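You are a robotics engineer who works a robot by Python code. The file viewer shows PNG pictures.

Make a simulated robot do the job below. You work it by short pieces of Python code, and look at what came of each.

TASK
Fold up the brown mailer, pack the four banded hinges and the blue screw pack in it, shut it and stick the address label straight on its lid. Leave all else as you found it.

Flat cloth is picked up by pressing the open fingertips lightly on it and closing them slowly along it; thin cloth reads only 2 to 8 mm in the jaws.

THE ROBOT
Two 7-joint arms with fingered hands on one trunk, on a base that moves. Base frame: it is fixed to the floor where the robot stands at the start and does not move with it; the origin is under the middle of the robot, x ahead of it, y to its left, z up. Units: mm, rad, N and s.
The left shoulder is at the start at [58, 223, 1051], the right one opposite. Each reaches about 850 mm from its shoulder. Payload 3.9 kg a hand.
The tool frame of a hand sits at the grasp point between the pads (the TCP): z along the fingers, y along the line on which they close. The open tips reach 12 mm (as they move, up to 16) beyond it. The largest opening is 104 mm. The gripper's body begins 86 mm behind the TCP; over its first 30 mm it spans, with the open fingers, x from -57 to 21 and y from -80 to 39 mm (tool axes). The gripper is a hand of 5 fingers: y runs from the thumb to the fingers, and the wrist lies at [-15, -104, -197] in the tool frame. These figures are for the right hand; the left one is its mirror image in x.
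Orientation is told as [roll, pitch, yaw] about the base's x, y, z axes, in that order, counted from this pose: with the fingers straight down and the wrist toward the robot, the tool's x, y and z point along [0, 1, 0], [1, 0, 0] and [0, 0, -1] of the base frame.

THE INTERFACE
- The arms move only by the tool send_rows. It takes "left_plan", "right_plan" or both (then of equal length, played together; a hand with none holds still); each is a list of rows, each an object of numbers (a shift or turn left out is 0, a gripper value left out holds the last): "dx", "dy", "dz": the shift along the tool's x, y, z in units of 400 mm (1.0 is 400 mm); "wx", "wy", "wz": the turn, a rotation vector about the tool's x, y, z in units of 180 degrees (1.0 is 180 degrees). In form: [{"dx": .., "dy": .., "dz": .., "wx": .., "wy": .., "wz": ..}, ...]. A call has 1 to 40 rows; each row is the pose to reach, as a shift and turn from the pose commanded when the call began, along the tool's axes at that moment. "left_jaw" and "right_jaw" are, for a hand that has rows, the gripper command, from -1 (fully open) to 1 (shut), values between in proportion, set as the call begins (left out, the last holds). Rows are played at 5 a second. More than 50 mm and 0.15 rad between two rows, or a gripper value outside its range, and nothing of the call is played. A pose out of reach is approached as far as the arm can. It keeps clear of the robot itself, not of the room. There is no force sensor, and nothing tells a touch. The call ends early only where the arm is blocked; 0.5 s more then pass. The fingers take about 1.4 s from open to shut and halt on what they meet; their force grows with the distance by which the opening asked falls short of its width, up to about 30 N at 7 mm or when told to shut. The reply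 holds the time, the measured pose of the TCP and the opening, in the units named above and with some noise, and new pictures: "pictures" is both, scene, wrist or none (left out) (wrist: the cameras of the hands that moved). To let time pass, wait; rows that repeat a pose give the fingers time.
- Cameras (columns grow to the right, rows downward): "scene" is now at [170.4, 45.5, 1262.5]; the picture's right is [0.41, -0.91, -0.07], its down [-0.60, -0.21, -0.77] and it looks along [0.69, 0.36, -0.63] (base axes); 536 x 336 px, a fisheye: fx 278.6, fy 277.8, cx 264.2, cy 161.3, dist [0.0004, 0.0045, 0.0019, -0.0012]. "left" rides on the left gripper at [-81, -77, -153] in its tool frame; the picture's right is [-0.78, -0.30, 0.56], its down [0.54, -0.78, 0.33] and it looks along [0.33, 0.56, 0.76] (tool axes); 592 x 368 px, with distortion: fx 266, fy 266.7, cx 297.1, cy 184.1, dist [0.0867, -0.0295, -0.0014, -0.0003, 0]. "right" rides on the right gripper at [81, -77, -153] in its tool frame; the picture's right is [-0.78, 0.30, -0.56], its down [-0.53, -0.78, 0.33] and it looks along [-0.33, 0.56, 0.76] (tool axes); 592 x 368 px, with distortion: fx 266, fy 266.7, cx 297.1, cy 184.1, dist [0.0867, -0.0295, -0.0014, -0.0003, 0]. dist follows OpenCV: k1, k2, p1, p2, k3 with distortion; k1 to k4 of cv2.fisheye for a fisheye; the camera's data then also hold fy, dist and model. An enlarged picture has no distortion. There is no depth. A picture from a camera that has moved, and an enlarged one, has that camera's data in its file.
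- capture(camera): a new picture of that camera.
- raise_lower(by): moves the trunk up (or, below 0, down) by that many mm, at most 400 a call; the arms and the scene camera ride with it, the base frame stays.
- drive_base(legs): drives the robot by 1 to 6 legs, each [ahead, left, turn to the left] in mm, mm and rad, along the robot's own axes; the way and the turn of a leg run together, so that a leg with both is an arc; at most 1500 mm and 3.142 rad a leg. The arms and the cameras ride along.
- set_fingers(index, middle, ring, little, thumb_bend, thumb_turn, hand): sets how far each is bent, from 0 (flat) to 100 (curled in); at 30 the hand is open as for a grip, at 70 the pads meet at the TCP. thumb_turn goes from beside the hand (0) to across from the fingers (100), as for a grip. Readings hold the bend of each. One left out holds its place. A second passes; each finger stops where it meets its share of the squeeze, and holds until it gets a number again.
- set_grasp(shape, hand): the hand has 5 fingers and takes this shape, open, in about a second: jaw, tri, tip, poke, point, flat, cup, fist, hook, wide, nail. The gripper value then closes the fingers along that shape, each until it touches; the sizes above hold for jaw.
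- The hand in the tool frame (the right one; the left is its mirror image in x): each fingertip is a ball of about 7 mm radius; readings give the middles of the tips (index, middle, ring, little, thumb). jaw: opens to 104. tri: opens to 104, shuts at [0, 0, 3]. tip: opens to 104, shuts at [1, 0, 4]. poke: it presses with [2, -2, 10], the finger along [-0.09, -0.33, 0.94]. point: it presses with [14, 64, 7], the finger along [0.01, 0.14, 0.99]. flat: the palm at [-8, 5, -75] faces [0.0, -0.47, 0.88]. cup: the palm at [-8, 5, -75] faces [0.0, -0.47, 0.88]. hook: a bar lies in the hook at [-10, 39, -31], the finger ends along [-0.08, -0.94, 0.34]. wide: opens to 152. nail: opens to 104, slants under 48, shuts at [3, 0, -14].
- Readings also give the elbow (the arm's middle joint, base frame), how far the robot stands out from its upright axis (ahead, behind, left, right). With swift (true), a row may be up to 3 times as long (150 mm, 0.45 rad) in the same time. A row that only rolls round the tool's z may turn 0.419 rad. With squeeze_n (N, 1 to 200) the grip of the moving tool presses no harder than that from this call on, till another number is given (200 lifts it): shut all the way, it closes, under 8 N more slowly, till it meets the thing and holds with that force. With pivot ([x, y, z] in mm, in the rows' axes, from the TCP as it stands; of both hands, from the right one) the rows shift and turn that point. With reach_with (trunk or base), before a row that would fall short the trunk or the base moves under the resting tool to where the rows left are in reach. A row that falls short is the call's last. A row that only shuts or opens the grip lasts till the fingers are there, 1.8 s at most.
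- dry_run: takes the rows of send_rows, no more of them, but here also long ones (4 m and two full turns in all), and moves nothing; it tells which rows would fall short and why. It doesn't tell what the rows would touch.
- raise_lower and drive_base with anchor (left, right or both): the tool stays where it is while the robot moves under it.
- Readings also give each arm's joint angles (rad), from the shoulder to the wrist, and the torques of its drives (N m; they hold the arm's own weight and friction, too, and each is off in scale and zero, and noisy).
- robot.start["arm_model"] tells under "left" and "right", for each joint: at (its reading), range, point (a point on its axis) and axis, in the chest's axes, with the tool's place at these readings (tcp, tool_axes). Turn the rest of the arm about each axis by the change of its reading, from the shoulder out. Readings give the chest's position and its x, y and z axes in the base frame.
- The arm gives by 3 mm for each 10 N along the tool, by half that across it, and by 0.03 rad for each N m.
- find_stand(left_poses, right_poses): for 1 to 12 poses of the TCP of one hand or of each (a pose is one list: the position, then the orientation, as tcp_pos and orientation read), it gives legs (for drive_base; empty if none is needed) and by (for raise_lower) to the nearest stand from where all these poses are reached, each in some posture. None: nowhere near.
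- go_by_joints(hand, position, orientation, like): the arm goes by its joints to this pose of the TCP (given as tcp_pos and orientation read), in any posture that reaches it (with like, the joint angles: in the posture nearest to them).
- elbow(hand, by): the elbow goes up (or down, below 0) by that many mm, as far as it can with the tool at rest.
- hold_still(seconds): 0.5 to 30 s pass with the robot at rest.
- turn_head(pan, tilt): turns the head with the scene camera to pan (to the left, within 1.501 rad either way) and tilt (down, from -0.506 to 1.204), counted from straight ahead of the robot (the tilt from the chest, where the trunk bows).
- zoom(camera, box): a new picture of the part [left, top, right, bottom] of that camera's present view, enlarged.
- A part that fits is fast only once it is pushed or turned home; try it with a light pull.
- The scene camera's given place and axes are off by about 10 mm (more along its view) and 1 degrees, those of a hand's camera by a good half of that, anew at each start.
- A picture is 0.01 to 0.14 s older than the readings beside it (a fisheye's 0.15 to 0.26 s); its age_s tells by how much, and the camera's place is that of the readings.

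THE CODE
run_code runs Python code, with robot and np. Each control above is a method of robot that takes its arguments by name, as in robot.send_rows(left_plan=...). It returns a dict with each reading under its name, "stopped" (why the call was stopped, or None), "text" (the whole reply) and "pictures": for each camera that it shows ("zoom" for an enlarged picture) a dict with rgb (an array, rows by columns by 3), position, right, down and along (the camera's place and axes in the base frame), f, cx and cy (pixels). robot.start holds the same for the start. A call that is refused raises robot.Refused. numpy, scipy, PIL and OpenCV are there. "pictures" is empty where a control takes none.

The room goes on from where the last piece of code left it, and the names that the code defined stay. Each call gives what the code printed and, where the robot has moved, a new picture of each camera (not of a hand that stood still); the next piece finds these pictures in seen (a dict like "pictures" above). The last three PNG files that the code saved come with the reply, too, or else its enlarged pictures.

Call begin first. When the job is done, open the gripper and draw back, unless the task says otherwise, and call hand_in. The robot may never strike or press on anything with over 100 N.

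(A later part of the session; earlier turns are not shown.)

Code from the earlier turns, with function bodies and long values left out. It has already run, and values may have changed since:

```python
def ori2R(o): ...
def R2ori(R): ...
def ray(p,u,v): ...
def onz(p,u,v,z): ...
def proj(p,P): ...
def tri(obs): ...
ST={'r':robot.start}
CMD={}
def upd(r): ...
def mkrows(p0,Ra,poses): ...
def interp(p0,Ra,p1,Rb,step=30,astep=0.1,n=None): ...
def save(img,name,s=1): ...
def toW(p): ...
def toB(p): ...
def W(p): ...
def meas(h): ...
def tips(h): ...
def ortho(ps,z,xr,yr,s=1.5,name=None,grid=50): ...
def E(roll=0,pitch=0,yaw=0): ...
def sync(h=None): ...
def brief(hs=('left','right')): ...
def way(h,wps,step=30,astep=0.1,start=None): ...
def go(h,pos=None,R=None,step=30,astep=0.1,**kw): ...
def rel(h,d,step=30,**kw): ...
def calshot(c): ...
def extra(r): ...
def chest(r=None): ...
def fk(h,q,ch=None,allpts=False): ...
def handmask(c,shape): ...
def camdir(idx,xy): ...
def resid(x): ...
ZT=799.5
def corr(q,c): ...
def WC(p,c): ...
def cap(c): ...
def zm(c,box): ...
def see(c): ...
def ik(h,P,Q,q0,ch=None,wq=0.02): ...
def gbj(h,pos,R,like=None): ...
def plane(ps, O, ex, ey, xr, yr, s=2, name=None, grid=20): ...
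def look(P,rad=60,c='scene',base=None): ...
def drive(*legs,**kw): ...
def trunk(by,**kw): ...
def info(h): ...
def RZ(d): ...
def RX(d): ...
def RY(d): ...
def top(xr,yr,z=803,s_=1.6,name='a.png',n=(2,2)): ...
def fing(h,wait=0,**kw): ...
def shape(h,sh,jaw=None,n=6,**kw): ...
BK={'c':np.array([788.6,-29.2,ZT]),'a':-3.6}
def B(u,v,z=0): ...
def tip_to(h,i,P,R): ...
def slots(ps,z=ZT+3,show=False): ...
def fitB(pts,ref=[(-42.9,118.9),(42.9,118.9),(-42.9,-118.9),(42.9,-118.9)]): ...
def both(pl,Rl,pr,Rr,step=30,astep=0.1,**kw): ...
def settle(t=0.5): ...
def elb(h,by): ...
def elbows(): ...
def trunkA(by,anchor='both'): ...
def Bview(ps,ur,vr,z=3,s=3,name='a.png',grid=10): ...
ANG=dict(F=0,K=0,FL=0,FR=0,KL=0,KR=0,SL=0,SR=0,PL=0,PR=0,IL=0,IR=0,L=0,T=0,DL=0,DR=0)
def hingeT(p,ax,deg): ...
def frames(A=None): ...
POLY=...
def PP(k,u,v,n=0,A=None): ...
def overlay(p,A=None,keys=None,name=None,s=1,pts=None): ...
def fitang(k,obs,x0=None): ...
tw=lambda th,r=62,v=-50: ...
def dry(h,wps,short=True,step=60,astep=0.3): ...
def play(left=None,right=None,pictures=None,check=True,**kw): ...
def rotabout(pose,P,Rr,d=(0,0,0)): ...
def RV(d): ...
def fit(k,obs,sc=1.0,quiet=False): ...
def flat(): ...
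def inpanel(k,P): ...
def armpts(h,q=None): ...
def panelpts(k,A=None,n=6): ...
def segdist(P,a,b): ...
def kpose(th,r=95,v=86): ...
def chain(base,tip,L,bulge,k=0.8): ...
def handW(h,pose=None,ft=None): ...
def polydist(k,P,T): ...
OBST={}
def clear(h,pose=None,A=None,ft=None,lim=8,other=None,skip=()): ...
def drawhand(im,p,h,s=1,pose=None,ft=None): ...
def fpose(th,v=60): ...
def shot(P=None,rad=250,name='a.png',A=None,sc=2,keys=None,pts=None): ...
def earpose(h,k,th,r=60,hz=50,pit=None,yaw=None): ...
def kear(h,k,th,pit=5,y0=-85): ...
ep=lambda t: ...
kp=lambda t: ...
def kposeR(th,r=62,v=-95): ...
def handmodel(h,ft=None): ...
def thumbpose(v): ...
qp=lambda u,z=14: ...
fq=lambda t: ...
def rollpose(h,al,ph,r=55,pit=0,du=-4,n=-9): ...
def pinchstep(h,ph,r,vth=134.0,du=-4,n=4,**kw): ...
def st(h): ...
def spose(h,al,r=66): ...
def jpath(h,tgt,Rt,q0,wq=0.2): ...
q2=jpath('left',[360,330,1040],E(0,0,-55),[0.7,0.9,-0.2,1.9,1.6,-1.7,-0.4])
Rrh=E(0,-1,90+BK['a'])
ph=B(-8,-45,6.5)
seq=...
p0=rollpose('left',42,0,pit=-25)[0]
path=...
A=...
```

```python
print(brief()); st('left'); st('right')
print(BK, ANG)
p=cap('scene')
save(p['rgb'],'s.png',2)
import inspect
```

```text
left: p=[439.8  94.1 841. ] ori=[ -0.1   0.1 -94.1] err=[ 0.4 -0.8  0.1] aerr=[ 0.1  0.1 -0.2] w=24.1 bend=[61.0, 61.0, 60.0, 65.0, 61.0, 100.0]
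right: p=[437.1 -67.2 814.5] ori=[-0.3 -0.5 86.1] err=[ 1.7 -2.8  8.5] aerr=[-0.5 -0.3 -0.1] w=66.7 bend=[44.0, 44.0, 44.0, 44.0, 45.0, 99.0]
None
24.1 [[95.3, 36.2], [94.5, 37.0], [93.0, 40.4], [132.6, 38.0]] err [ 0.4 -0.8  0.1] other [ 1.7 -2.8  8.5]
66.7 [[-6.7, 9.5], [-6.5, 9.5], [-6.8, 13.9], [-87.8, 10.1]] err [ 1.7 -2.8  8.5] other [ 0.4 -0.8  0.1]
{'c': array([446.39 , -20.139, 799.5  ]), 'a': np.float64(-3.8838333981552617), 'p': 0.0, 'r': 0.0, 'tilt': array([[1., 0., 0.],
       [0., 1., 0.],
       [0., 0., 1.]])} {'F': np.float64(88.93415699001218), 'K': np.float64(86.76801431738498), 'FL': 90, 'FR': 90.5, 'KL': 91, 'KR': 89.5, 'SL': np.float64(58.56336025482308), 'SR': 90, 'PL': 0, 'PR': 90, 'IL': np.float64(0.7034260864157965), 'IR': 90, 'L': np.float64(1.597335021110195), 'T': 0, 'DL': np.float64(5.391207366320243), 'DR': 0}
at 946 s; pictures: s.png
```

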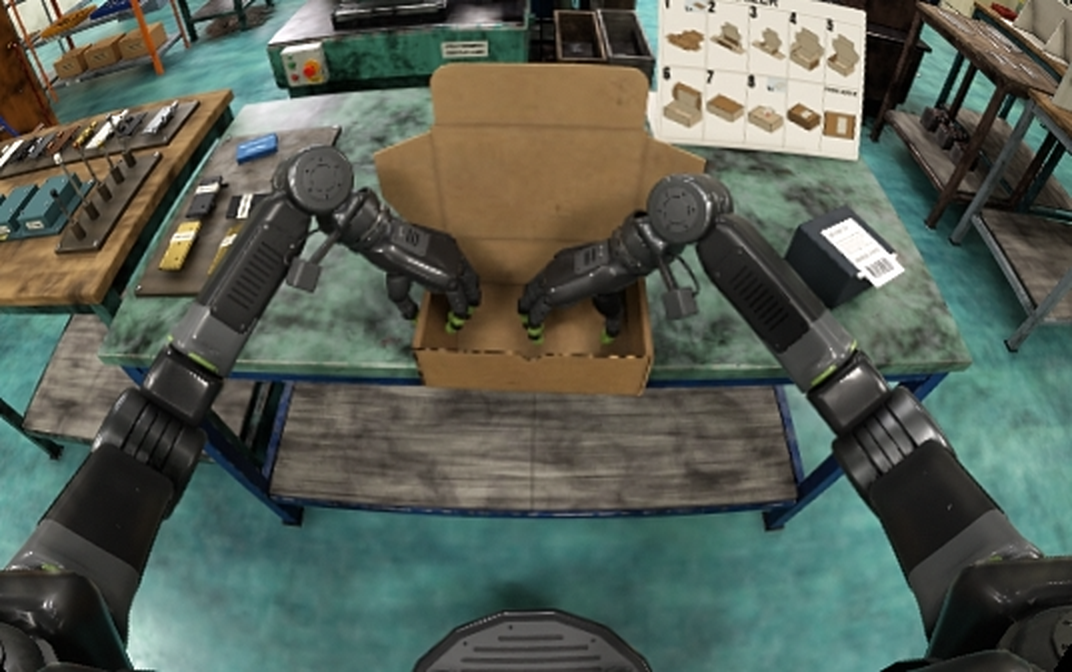

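```python
R=E(0,0,-90+BK['a'])
go('left',B(-14.8,115,41),R,left_jaw=1,squeeze_n=30); settle(0.8); st('left')
for z in (43,46,49,52):
    go('left',B(-14.8,115.5,z),R); settle(0.6); st('left')
    if ST['r']['left_width']<9.5: break
shot(B(0,110,40),130,'a.png',keys=[])
```

```text
18.8 [[100.2, 35.1], [98.8, 35.1], [99.4, 38.4], [129.7, 36.3]] err [ 0.8  0.8 -1.5] other [ 1.4 -2.3  8.5]
18.1 [[101.5, 37.8], [100.8, 37.6], [101.1, 41.6], [131.0, 39.1]] err [ 0.2  1.2 -0.6] other [ 1.7 -2.2  8.5]
16.3 [[104.7, 38.4], [103.2, 39.0], [104.5, 43.2], [130.7, 39.9]] err [ 0.6  2.6 -3. ] other [ 1.5 -2.4  9.1]
15.9 [[106.1, 41.3], [104.3, 41.7], [105.2, 46.4], [129.1, 43.5]] err [ 1.1  2.9 -3.6] other [ 0.8 -2.   9.2]
8.4 [[110.4, 43.0], [109.9, 44.4], [108.6, 46.7], [128.0, 45.1]] err [ 0.6  4.  -4.4] other [ 1.8 -0.3 10.4]
at 954 s; pictures: scene, left, a.png
```

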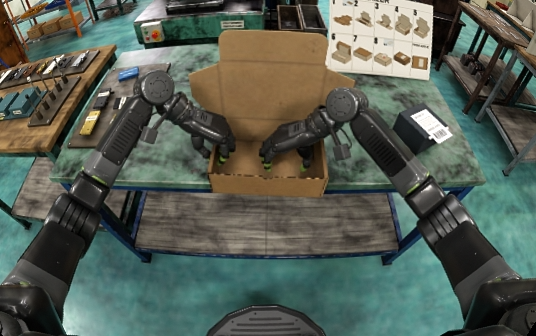

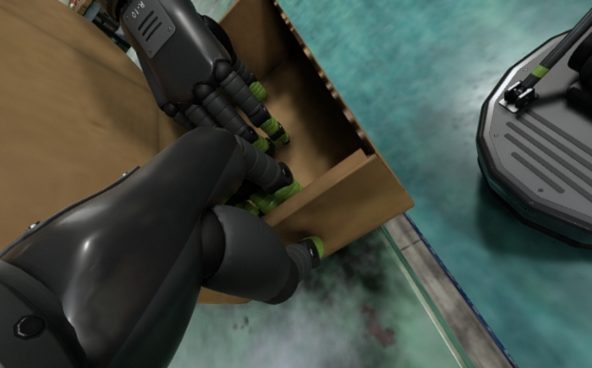

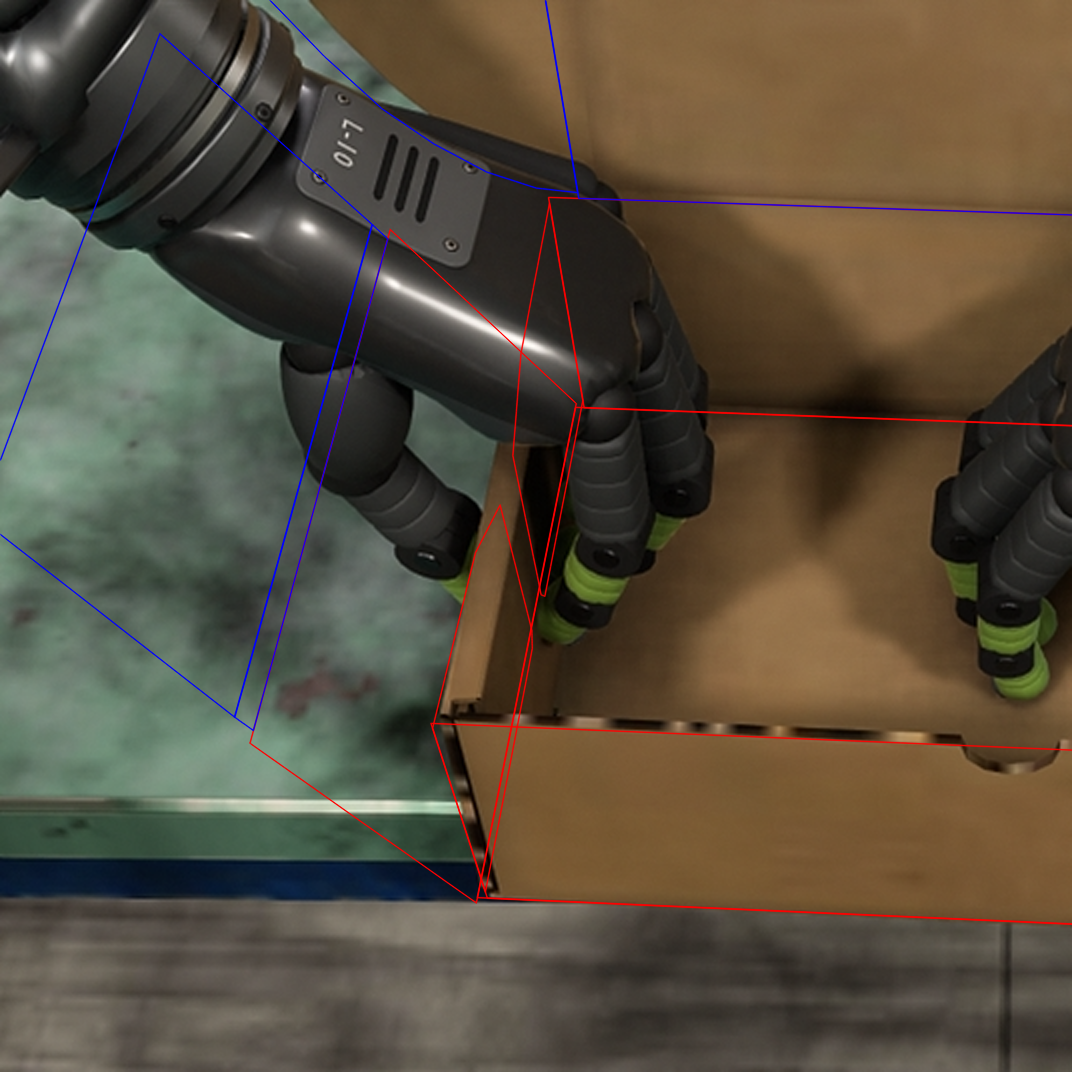

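```python
for z,v in ((47,118),(44,119),(41,119),(45,119)):
    go('left',B(-14.8,v,z),R); settle(0.5); st('left')
go('left',B(-14.8,119,45),R,left_jaw=0.5); settle(0.6); st('left')
go('left',B(-14.8,119,45),R,left_jaw=-0.1); settle(0.8); st('left')
go('left',B(-14.8,119,115),R); settle(0.8); st('left')
ANG.update(SL=90,PL=90,IL=90)
shot(B(0,110,40),130,'a.png',keys=['B'])
```

```text
7.9 [[111.1, 39.2], [108.9, 40.0], [109.4, 43.8], [127.7, 41.7]] err [ 0.9  1.2 -2.8] other [ 1.  -1.3 10. ]
8.0 [[112.7, 36.6], [110.6, 37.5], [111.1, 41.3], [129.7, 39.6]] err [ 0.7  1.9 -2.4] other [2.1 0.4 9.2]
7.3 [[112.6, 36.1], [110.4, 37.0], [111.2, 42.0], [129.7, 37.5]] err [0.6 1.7 0.1] other [1.4 0.1 7.8]
7.2 [[110.7, 37.3], [109.3, 38.5], [109.0, 42.2], [127.9, 38.7]] err [ 0.4 -0.1 -2.7] other [ 1.5 -0.2  7.9]
27.1 [[97.8, 40.5], [96.9, 40.2], [96.2, 44.7], [139.4, 41.1]] err [ 0.7 -1.3  0.9] other [ 1.  -1.3  9.2]
56.1 [[81.7, 40.5], [81.8, 40.0], [81.4, 44.0], [154.9, 41.3]] err [ 0.8 -1.2  0.9] other [ 1.4 -1.1  9.3]
56.1 [[83.8, 108.4], [84.0, 107.9], [83.5, 111.8], [157.0, 109.2]] err [-0.2  1.  -1.2] other [ 1.6 -0.3  8.5]
at 965 s; pictures: scene, left, a.png
```

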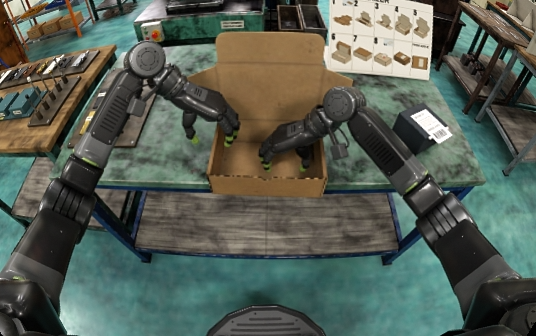

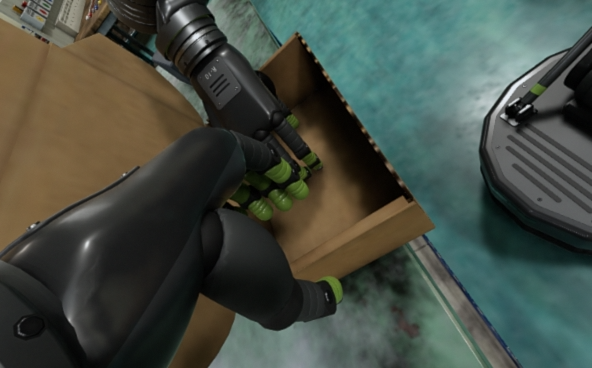

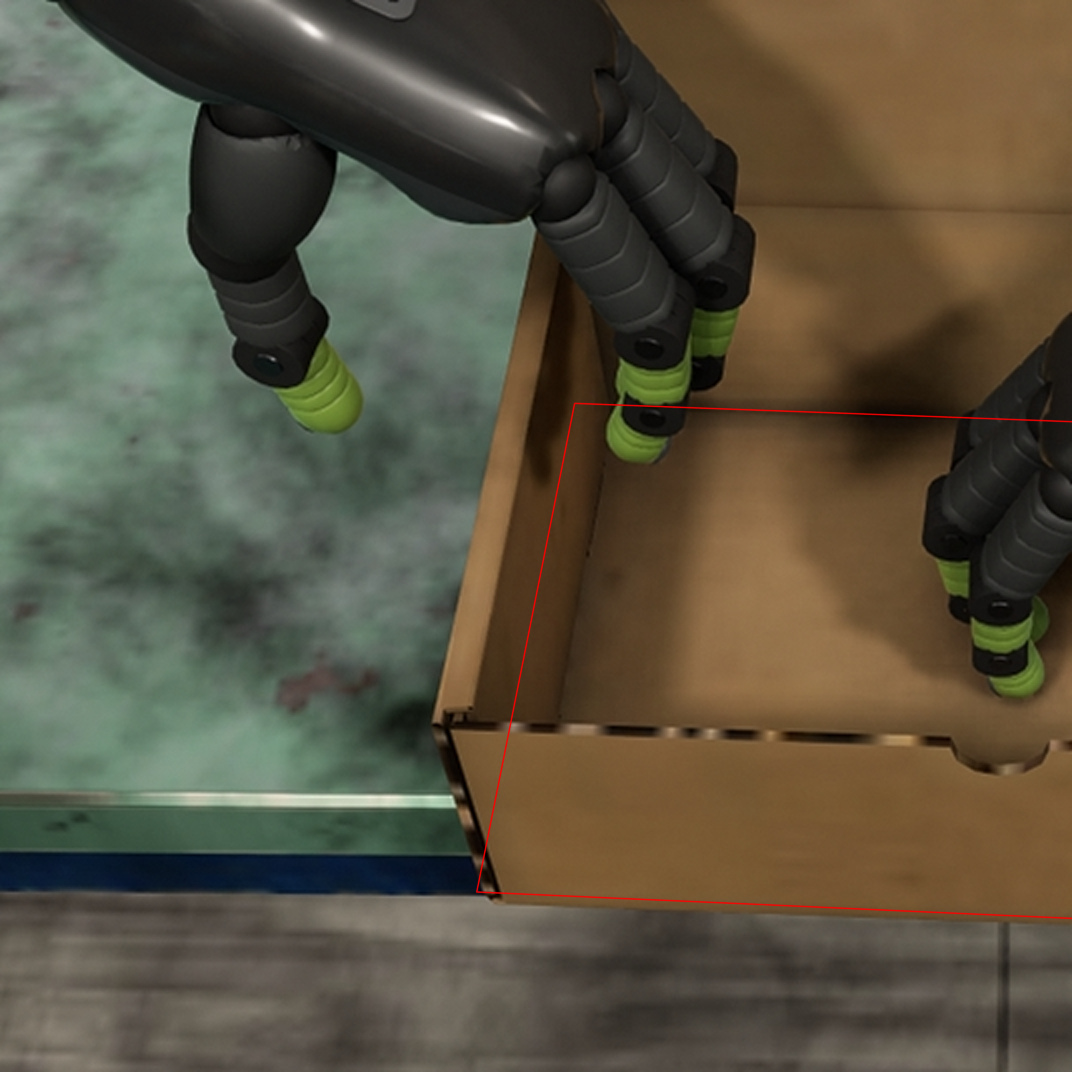

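```python
rel('right',[0,0,15]); settle(0.5)
rel('right',[0,0,95]); settle(0.5)
brief()
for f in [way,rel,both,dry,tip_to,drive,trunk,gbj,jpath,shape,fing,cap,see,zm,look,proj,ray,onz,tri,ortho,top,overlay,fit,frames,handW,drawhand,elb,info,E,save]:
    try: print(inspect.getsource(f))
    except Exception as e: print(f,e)
print(POLY); print(OBST)
```

```text
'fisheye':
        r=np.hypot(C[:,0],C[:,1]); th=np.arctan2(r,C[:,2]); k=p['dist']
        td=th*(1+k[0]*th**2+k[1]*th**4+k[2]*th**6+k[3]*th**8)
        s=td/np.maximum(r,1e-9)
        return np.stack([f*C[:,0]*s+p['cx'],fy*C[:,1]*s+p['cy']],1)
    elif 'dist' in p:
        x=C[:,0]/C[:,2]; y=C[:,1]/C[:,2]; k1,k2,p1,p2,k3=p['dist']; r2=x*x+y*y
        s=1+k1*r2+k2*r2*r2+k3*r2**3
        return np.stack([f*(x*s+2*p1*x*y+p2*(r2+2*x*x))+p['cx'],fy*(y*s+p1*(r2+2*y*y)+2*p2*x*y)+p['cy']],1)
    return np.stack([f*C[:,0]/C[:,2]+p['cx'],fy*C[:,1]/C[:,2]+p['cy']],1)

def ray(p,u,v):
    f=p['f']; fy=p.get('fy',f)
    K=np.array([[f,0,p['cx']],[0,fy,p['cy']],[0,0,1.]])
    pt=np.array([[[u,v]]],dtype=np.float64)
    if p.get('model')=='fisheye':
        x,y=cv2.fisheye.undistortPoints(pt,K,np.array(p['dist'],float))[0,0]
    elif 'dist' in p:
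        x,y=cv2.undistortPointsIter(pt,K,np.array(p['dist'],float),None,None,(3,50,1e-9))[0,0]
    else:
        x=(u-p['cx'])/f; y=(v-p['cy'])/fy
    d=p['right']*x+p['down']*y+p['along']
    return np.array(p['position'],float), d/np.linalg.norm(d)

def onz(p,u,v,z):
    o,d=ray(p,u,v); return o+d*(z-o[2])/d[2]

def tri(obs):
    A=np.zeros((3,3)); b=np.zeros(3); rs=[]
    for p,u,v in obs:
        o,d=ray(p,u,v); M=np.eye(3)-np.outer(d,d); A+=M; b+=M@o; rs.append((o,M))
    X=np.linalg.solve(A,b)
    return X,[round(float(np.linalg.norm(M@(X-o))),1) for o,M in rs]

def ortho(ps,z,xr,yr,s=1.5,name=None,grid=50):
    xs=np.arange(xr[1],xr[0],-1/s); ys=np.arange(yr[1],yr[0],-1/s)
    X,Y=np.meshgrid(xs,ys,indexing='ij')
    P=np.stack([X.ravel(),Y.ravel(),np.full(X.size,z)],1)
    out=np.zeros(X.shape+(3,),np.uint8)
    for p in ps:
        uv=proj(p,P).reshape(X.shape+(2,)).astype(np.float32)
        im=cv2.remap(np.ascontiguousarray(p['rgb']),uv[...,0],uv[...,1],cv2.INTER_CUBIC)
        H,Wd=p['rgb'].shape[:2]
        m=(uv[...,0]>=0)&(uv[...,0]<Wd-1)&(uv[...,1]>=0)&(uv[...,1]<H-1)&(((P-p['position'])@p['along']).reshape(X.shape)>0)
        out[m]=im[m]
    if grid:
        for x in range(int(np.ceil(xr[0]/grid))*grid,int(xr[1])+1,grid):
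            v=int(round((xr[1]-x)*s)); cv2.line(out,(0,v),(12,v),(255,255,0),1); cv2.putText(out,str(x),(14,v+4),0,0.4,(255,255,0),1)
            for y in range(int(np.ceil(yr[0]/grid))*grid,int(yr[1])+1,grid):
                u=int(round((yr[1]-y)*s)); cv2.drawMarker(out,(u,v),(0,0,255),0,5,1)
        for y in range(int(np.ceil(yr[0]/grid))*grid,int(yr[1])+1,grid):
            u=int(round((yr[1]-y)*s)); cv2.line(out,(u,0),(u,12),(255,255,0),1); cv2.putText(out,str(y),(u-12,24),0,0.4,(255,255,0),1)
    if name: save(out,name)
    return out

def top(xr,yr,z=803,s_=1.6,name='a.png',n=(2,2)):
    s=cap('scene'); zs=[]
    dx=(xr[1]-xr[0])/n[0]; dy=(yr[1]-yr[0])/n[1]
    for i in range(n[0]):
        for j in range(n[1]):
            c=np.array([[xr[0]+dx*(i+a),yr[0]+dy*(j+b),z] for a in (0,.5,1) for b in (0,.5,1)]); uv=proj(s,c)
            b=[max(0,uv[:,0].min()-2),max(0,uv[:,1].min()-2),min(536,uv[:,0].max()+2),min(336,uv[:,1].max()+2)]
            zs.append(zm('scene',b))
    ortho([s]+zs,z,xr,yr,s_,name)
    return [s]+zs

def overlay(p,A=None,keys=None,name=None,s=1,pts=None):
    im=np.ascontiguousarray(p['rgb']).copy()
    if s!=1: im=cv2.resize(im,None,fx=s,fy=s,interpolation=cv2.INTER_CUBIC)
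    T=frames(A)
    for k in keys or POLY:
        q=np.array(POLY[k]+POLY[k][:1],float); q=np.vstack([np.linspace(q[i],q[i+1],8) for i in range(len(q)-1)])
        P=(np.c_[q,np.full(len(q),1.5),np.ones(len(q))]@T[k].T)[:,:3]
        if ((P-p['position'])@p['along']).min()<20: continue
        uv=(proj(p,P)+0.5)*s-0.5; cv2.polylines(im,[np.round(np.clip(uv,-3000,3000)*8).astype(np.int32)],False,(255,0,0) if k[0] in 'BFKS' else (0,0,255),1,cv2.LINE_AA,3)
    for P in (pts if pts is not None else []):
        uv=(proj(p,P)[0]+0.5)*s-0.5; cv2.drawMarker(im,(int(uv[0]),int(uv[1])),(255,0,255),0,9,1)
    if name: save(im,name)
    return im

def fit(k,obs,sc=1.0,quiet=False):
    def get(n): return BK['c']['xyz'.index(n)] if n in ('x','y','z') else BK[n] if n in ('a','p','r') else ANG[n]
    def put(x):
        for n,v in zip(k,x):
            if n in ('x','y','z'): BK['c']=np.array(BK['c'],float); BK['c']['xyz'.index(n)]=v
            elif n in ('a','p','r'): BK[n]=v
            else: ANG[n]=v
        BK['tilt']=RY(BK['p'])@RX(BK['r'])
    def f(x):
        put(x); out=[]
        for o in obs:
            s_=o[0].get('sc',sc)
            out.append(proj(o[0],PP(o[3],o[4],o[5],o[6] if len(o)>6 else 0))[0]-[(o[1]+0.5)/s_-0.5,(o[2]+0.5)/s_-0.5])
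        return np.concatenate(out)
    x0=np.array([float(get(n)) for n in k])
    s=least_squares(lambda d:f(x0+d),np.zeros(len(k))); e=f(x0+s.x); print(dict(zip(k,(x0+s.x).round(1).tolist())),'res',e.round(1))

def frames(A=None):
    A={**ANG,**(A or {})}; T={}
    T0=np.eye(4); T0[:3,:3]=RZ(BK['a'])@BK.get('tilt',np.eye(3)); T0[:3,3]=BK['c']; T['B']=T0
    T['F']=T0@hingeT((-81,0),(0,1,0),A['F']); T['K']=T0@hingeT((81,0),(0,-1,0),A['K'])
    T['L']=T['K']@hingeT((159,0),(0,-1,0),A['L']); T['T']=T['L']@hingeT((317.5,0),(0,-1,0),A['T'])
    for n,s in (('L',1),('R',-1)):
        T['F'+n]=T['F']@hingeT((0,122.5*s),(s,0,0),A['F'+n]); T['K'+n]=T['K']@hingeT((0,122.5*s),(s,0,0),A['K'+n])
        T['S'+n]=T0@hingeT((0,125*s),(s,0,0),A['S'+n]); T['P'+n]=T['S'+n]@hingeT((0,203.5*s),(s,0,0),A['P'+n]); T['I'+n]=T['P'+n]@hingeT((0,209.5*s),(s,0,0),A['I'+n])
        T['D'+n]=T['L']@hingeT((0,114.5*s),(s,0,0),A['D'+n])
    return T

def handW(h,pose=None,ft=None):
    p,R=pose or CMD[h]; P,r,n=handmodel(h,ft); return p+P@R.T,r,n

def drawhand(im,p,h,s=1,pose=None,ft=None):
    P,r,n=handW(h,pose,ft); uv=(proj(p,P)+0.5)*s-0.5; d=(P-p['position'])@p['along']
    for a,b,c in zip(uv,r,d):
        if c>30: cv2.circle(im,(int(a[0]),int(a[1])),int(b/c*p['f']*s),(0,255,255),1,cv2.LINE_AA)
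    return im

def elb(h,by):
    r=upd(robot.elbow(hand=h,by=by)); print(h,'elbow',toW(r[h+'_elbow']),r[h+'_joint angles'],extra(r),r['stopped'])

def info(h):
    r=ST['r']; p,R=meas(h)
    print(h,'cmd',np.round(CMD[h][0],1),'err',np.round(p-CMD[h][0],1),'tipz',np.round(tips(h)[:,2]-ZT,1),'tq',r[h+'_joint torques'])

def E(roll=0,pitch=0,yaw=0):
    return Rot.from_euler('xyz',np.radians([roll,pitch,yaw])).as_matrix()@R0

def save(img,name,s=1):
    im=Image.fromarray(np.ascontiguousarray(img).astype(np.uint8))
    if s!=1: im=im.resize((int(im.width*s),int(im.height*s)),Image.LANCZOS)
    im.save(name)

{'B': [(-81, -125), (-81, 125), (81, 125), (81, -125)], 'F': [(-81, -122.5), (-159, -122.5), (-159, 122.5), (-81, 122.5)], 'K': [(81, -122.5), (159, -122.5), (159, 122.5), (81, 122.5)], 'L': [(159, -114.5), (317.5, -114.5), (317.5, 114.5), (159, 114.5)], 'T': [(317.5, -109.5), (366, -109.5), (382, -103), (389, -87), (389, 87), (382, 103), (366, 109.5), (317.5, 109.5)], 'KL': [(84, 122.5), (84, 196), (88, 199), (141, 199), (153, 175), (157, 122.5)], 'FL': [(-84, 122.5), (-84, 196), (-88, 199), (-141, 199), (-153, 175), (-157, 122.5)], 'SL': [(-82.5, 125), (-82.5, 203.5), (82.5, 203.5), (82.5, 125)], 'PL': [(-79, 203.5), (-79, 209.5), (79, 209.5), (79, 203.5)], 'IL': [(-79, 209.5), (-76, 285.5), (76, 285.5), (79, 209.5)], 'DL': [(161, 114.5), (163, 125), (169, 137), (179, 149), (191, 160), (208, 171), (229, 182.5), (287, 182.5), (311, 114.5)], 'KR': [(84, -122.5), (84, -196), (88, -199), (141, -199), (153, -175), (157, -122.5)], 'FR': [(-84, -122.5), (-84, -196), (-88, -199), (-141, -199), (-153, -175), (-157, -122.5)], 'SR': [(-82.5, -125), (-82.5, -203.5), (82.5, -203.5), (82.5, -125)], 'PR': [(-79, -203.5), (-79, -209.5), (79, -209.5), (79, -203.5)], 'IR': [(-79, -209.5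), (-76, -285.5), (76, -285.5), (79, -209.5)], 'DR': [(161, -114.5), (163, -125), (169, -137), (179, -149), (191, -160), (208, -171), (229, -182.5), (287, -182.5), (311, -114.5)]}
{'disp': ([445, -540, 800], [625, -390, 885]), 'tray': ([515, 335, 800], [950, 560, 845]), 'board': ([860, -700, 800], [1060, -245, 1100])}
at 969 s; pictures: scene, right
```

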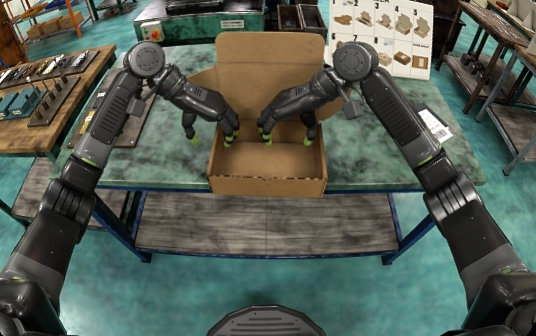

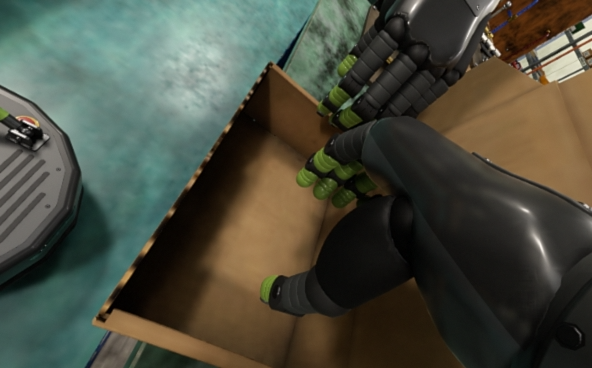

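```python
Rr=CMD['right'][1]
go('right',B(-14.8,-122,118),Rr,right_jaw=-0.1); settle(0.8)
z1=shot(B(0,0,40),190,'a.png',keys=['B','F','K','PL','PR','L'])
print(z1['rgb'].shape)
```

```text
(536, 536, 3)
at 971 s; pictures: scene, right, a.png
```

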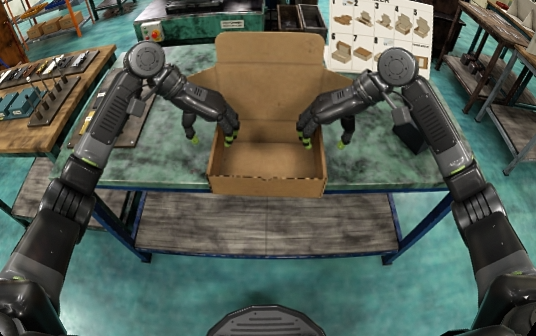

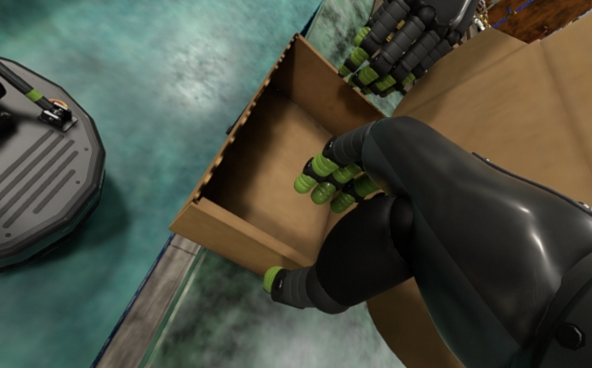

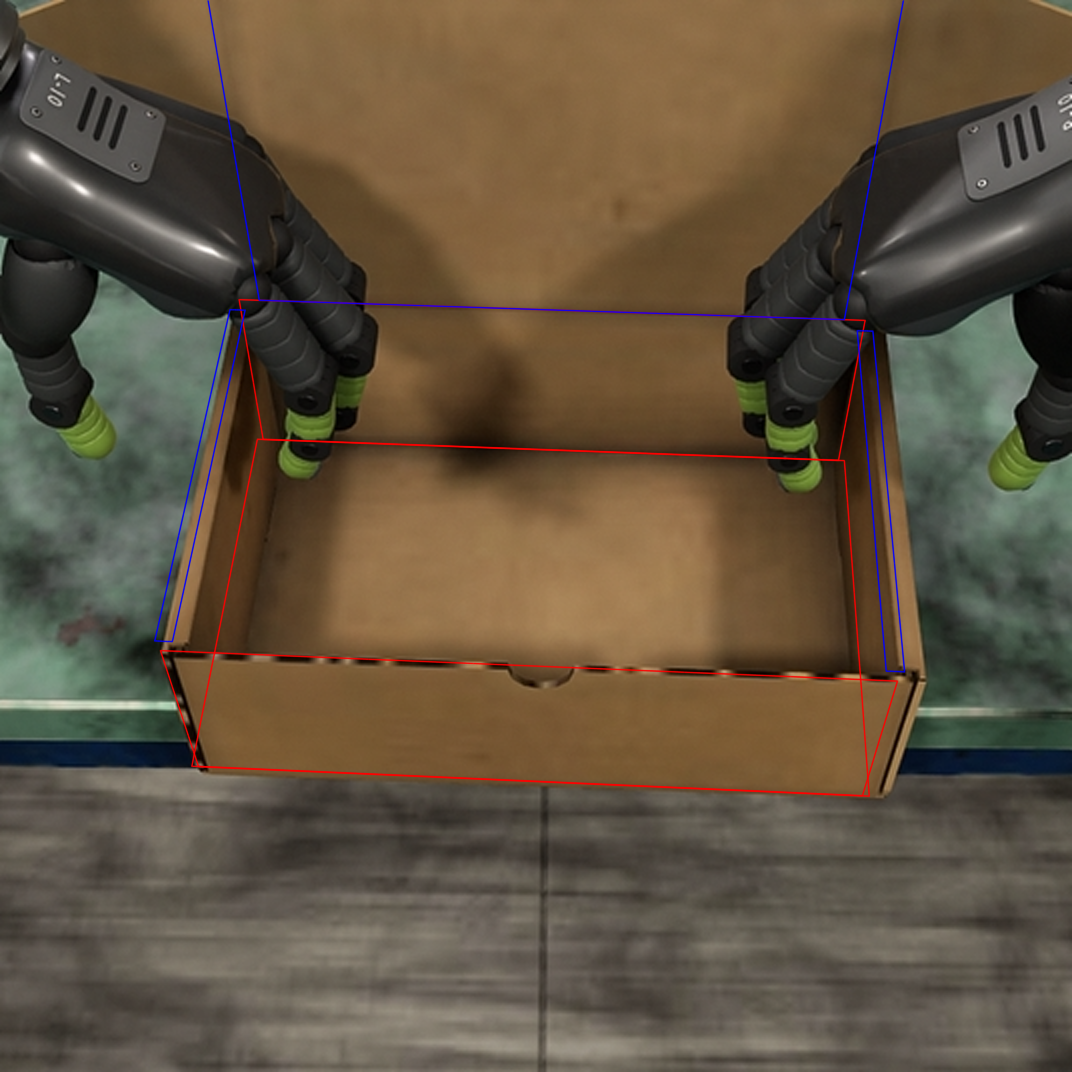

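```python
fit(['x','y','a'],[(z1,172,654,'F',-159,122.5),(z1,914,679,'F',-159,-122.5),(z1,206,771,'F',-81,122.5),(z1,881,797,'F',-81,-122.5),(z1,541,666,'F',-159,0)])
RL=E(0,0,-90+BK['a']); RR=E(0,0,90+BK['a'])
both(B(-14.8,121.5,100),RL,B(-14.8,-121.5,100),RR,left_jaw=0.2,right_jaw=0.2); settle(0.5)
for h,s,R_ in (('left',1,RL),('right',-1,RR)): print(clear(h,(B(-14.8,121.5*s,58),R_)))
both(B(-14.8,121.5,58),RL,B(-14.8,-121.5,58),RR); settle(0.5)
both(None,None,None,None,left_jaw=1,right_jaw=1,squeeze_n=5); settle(1.5); st('left'); st('right')
```

```text
{'x': 445.4, 'y': -24.5, 'a': -3.4} res [ 1.1  0.4 -0.7  0.7  2.4 -0.2 -2.6 -0.9 -0.2  0.8]
[]
[]
3.1 [[112.5, 52.5], [112.7, 52.4], [112.5, 56.8], [133.6, 53.8]] err [-0.6 -2.1 -0.2] other [-1.7 -0.7 -0.4]
4.5 [[-112.2, 51.2], [-111.0, 52.8], [-112.1, 56.0], [-132.6, 53.7]] err [-1.7 -0.7 -0.4] other [-0.6 -2.1 -0.2]
at 977 s; pictures: scene, right, left
```

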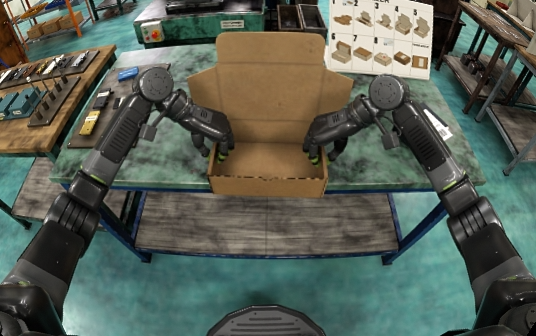

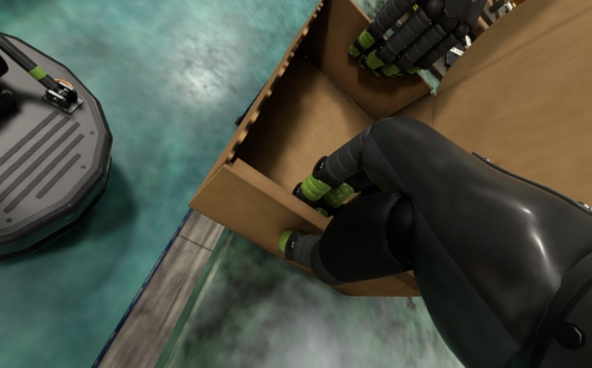

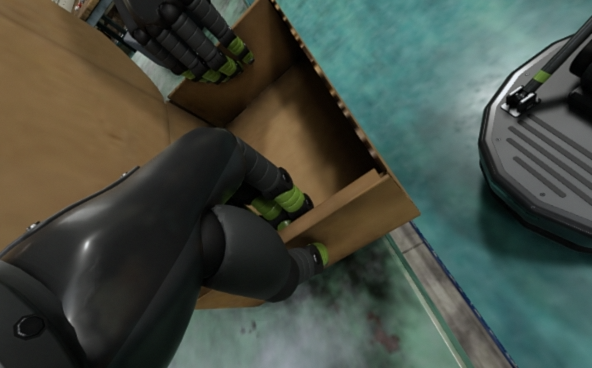

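```python
c0=BK['c'].copy(); a0=BK['a']; c1=np.array([520,-10,ZT]); a1=0.
Ls=[];Rs=[]
for t in np.linspace(0,1,9)[1:]:
    BK['c']=c0+(c1-c0)*t; BK['a']=a0+(a1-a0)*t
    Ls.append((B(-14.8,121.5,59),E(0,0,-90+BK['a']))); Rs.append((B(-14.8,-121.5,59),E(0,0,90+BK['a'])))
play(left=Ls,right=Rs); settle(0.5); st('left'); st('right')
both(B(-14.8,121.5,58),None,B(-14.8,-121.5,58),None,left_jaw=0.2,right_jaw=0.2); settle(1.2)
both(B(-14.8,121.5,125),None,B(-14.8,-121.5,125),None); settle(0.5)
z1=shot(B(0,0,40),190,'a.png',keys=['B','F','K','PL','PR','L'])
```

```text
3.7 [[113.9, 53.1], [114.1, 53.1], [113.9, 57.5], [135.0, 54.4]] err [ 0.2 -0.8 -0.6] other [-0.1 -0.4  0.1]
3.5 [[-111.7, 52.7], [-110.5, 54.3], [-111.6, 57.6], [-132.0, 54.3]] err [-0.1 -0.4  0.1] other [ 0.2 -0.8 -0.6]
at 984 s; pictures: scene, right, left, a.png
```

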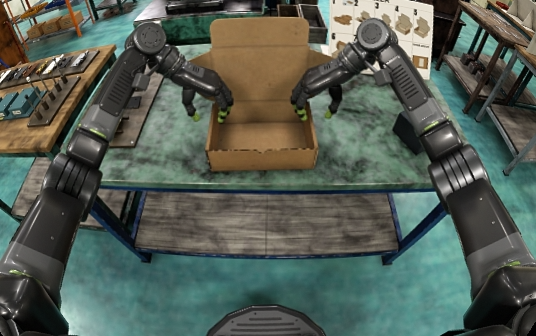

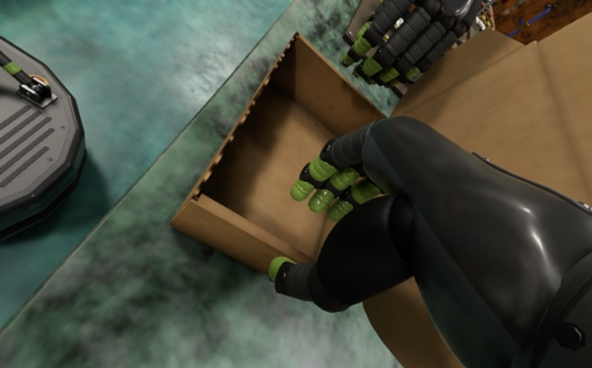

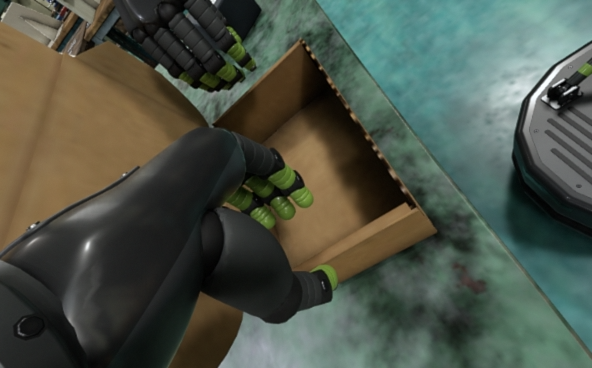

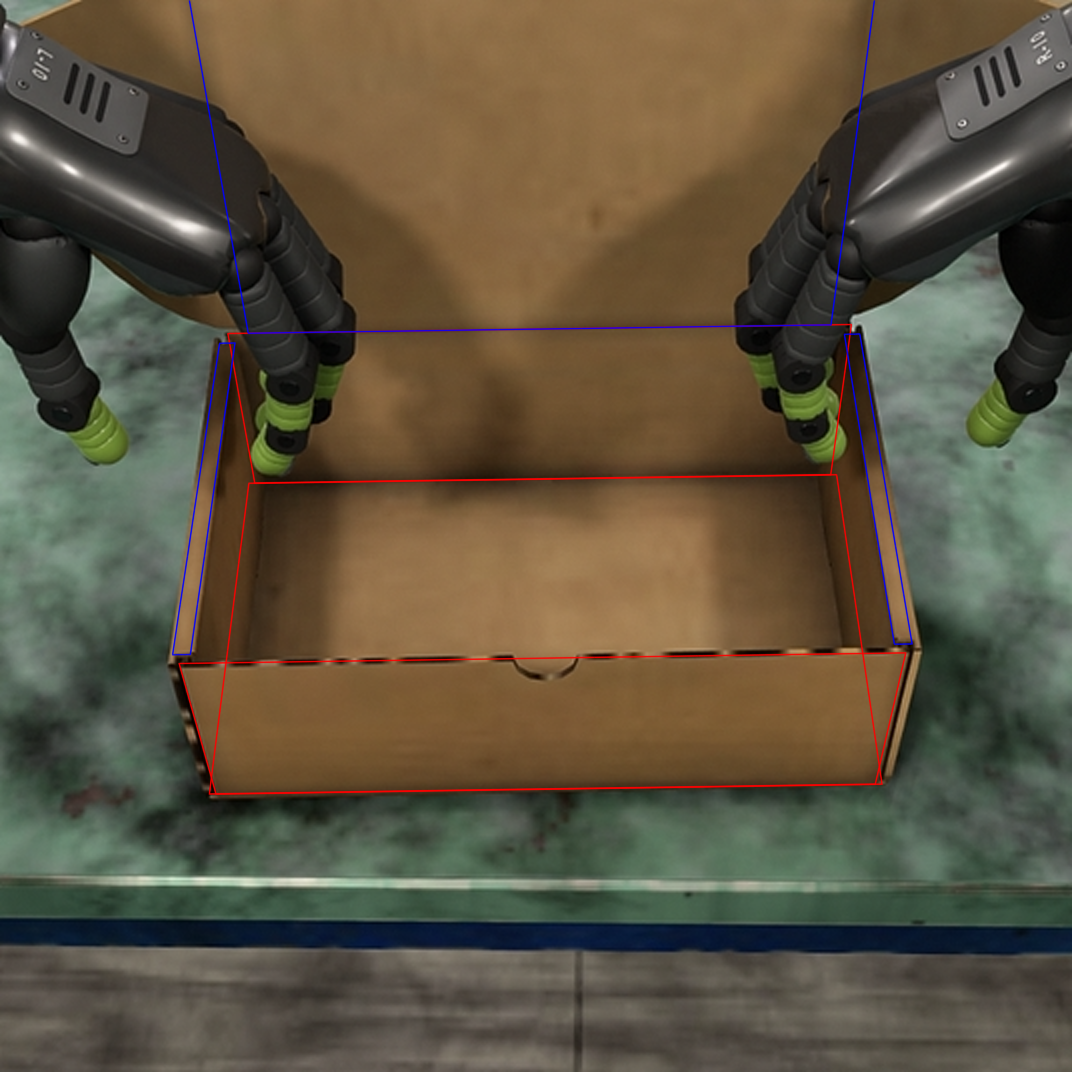

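```python
print(dry('left',[((400,130,1010),E(0,0,-60))])); print(dry('right',[((400,-190,1010),E(0,0,60))]))
both((470,115,980),None,(470,-140,980),None)
both((400,130,1010),E(0,0,-60),(400,-190,1010),E(0,0,60)); settle(0.5); brief(); elbows()
print(ST['r']['left_joint angles'],ST['r']['right_joint angles'])
print(ST['r']['text'][-900:])
```

```text
[3] every row is in reach
[3] every row is in reach
left: p=[ 401.1  131.6 1011.4] ori=[  0.2   0.  -60. ] err=[1.1 1.6 1.4] aerr=[ 0.1 -0.1  0. ] w=40.7 bend=[54.0, 54.0, 54.0, 54.0, 55.0, 100.0]
right: p=[ 401.7 -190.2 1010.5] ori=[ 0.1 -0.1 60.2] err=[ 1.7 -0.2  0.5] aerr=[0.1 0.1 0.2] w=43.1 bend=[54.0, 54.0, 54.0, 54.0, 53.0, 100.0]
elbows [ 202.  387. 1004.] [ 180. -442. 1021.]
[0.986, 0.588, -0.492, 1.908, 1.278, -1.686, -0.138] [0.967, 0.716, -0.473, 1.895, 1.375, -1.639, -0.209]
: [0.986, 0.588, -0.492, 1.908, 1.278, -1.686, -0.138]
left_joint torques: [9.73, 3.66, 5.82, 1.5, 0.04, 0.86, -0.03]
left_elbow: [63.6, 848.6, 1004.4]
right_tcp_pos: [423.6, 355.4, 1010.5]
right_orientation: [0.002, -0.001, 1.347]
right_width: 43.1
right_shape: jaw
right_bend: [54.0, 54.0, 54.0, 54.0, 53.0, 100.0]
right_fingertips: [[7.2, 28.7, 3.8], [-11.0, 28.1, 4.0], [-27.6, 28.6, -0.2], [-41.7, 29.7, -11.6], [0.3, -28.5, 3.2]]
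right_joint angles: [0.967, 0.716, -0.473, 1.895, 1.375, -1.639, -0.209]
right_joint torques: [13.94, 2.3, 5.5, 1.84, 0.04, 1.01, -0.18]
right_elbow: [284.9, 50.1, 1020.7]
trunk travel left (down, up): [-275.0, 116.0]
robot x, y, heading: [-66.8, 392.6, 0.305]
stands out: [530.0, 381.0, 475.0, 511.0]
chest position: [-82.9, 387.2, 1160.5]
chest axes: [[0.954, 0.2953, -0.0518], [-0.2956, 0.9553, 0.0002], [0.0495, 0.0151, 0.9987]]
head pan, tilt: [-0.002, 0.848]
at 988 s; pictures: scene, right, left
```

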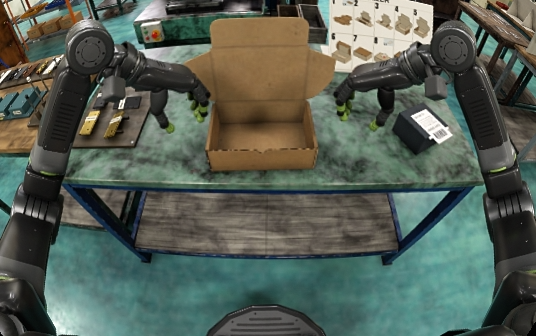

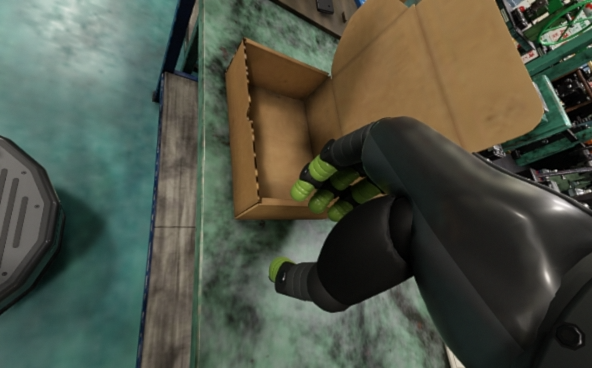

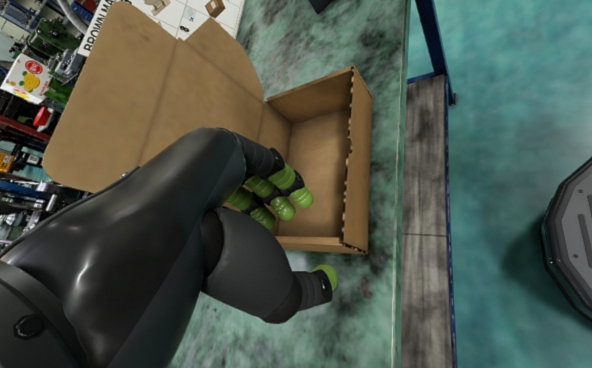

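```python
r=upd(robot.turn_head(pan=1.3,tilt=0.9)); settle(0.6)
p=cap('scene'); save(p['rgb'],'a.png',2)
```

```text
at 990 s; pictures: scene, a.png
```

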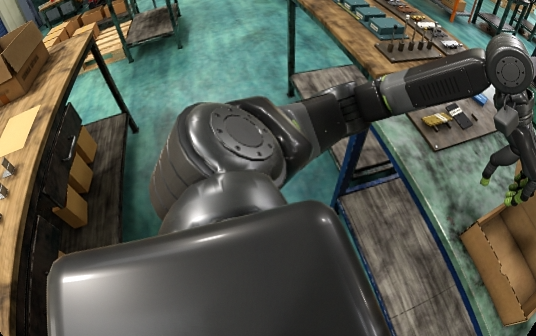

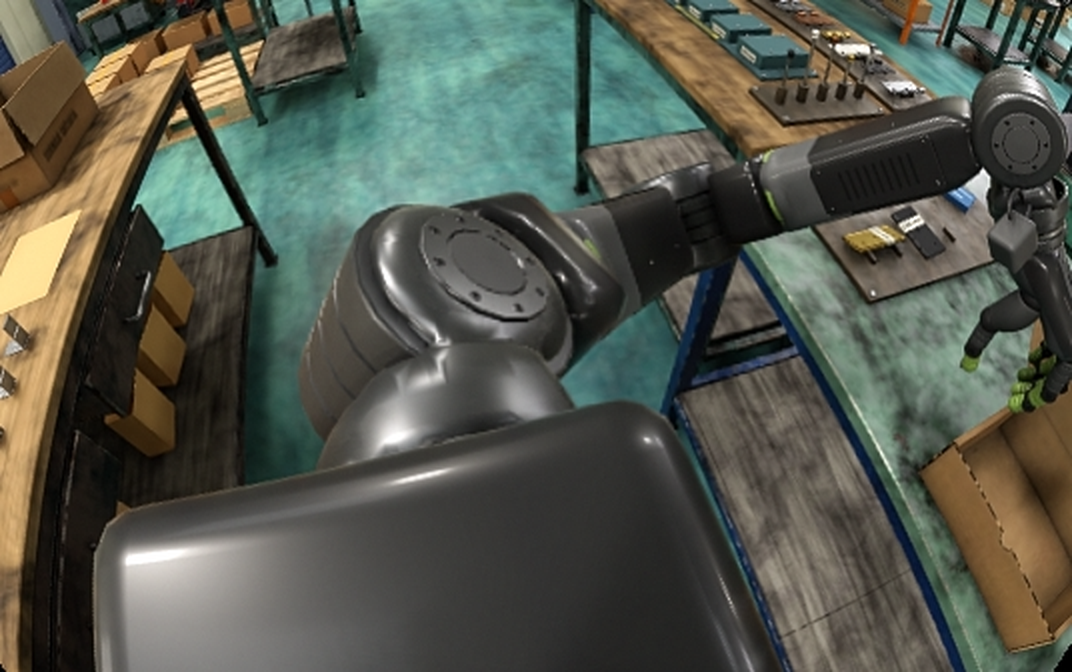

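```python
for u,v,z in ((270,263,0),(582,192,0),(185,62,850),(100,290,850),(40,500,850),(590,5,850),(740,150,850),(245,480,150),(252,230,150)):
    print(u,v,onz(p,u/2,v/2,z).round())
r=upd(robot.turn_head(pan=0,tilt=0.85))
```

```text
270 263 [-649. 1631.    0.]
582 192 [ 550. 1575.    0.]
185 62 [-598. 1617.  850.]
100 290 [-577.  719.  850.]
40 500 [-618.  361.  850.]
590 5 [ 467. 1300.  850.]
740 150 [471. 652. 850.]
245 480 [-656.  696.  150.]
252 230 [-661. 1664.  150.]
at 992 s; pictures: scene
```

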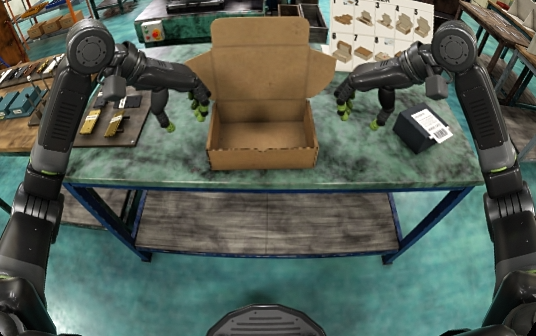

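```python
go('left',(380,210,1030),E(0,0,-50))
drive([40,400,0]); settle(0.5); brief()
pA=top((480,980),(300,600),z=815,s_=2.2,name='a.png',n=(3,2))
save(pA[0]['rgb'],'b.png',2)
```

```text
robot at [-16.251 394.529] 0.0010000000000000009
left: p=[ 419.2  619.4 1030. ] ori=[ -0.1   0.3 -50. ] err=[0. 0. 0.] aerr=[0. 0. 0.] w=40.7 bend=[54.0, 54.0, 54.0, 54.0, 55.0, 100.0]
right: p=[ 439.9  217.2 1009.7] ori=[ 0.1  0.1 60.3] err=[-0.1  0.   0. ] aerr=[0. 0. 0.] w=43.1 bend=[54.0, 54.0, 54.0, 54.0, 53.0, 100.0]
at 998 s; pictures: scene, right, left, a.png, b.png
```

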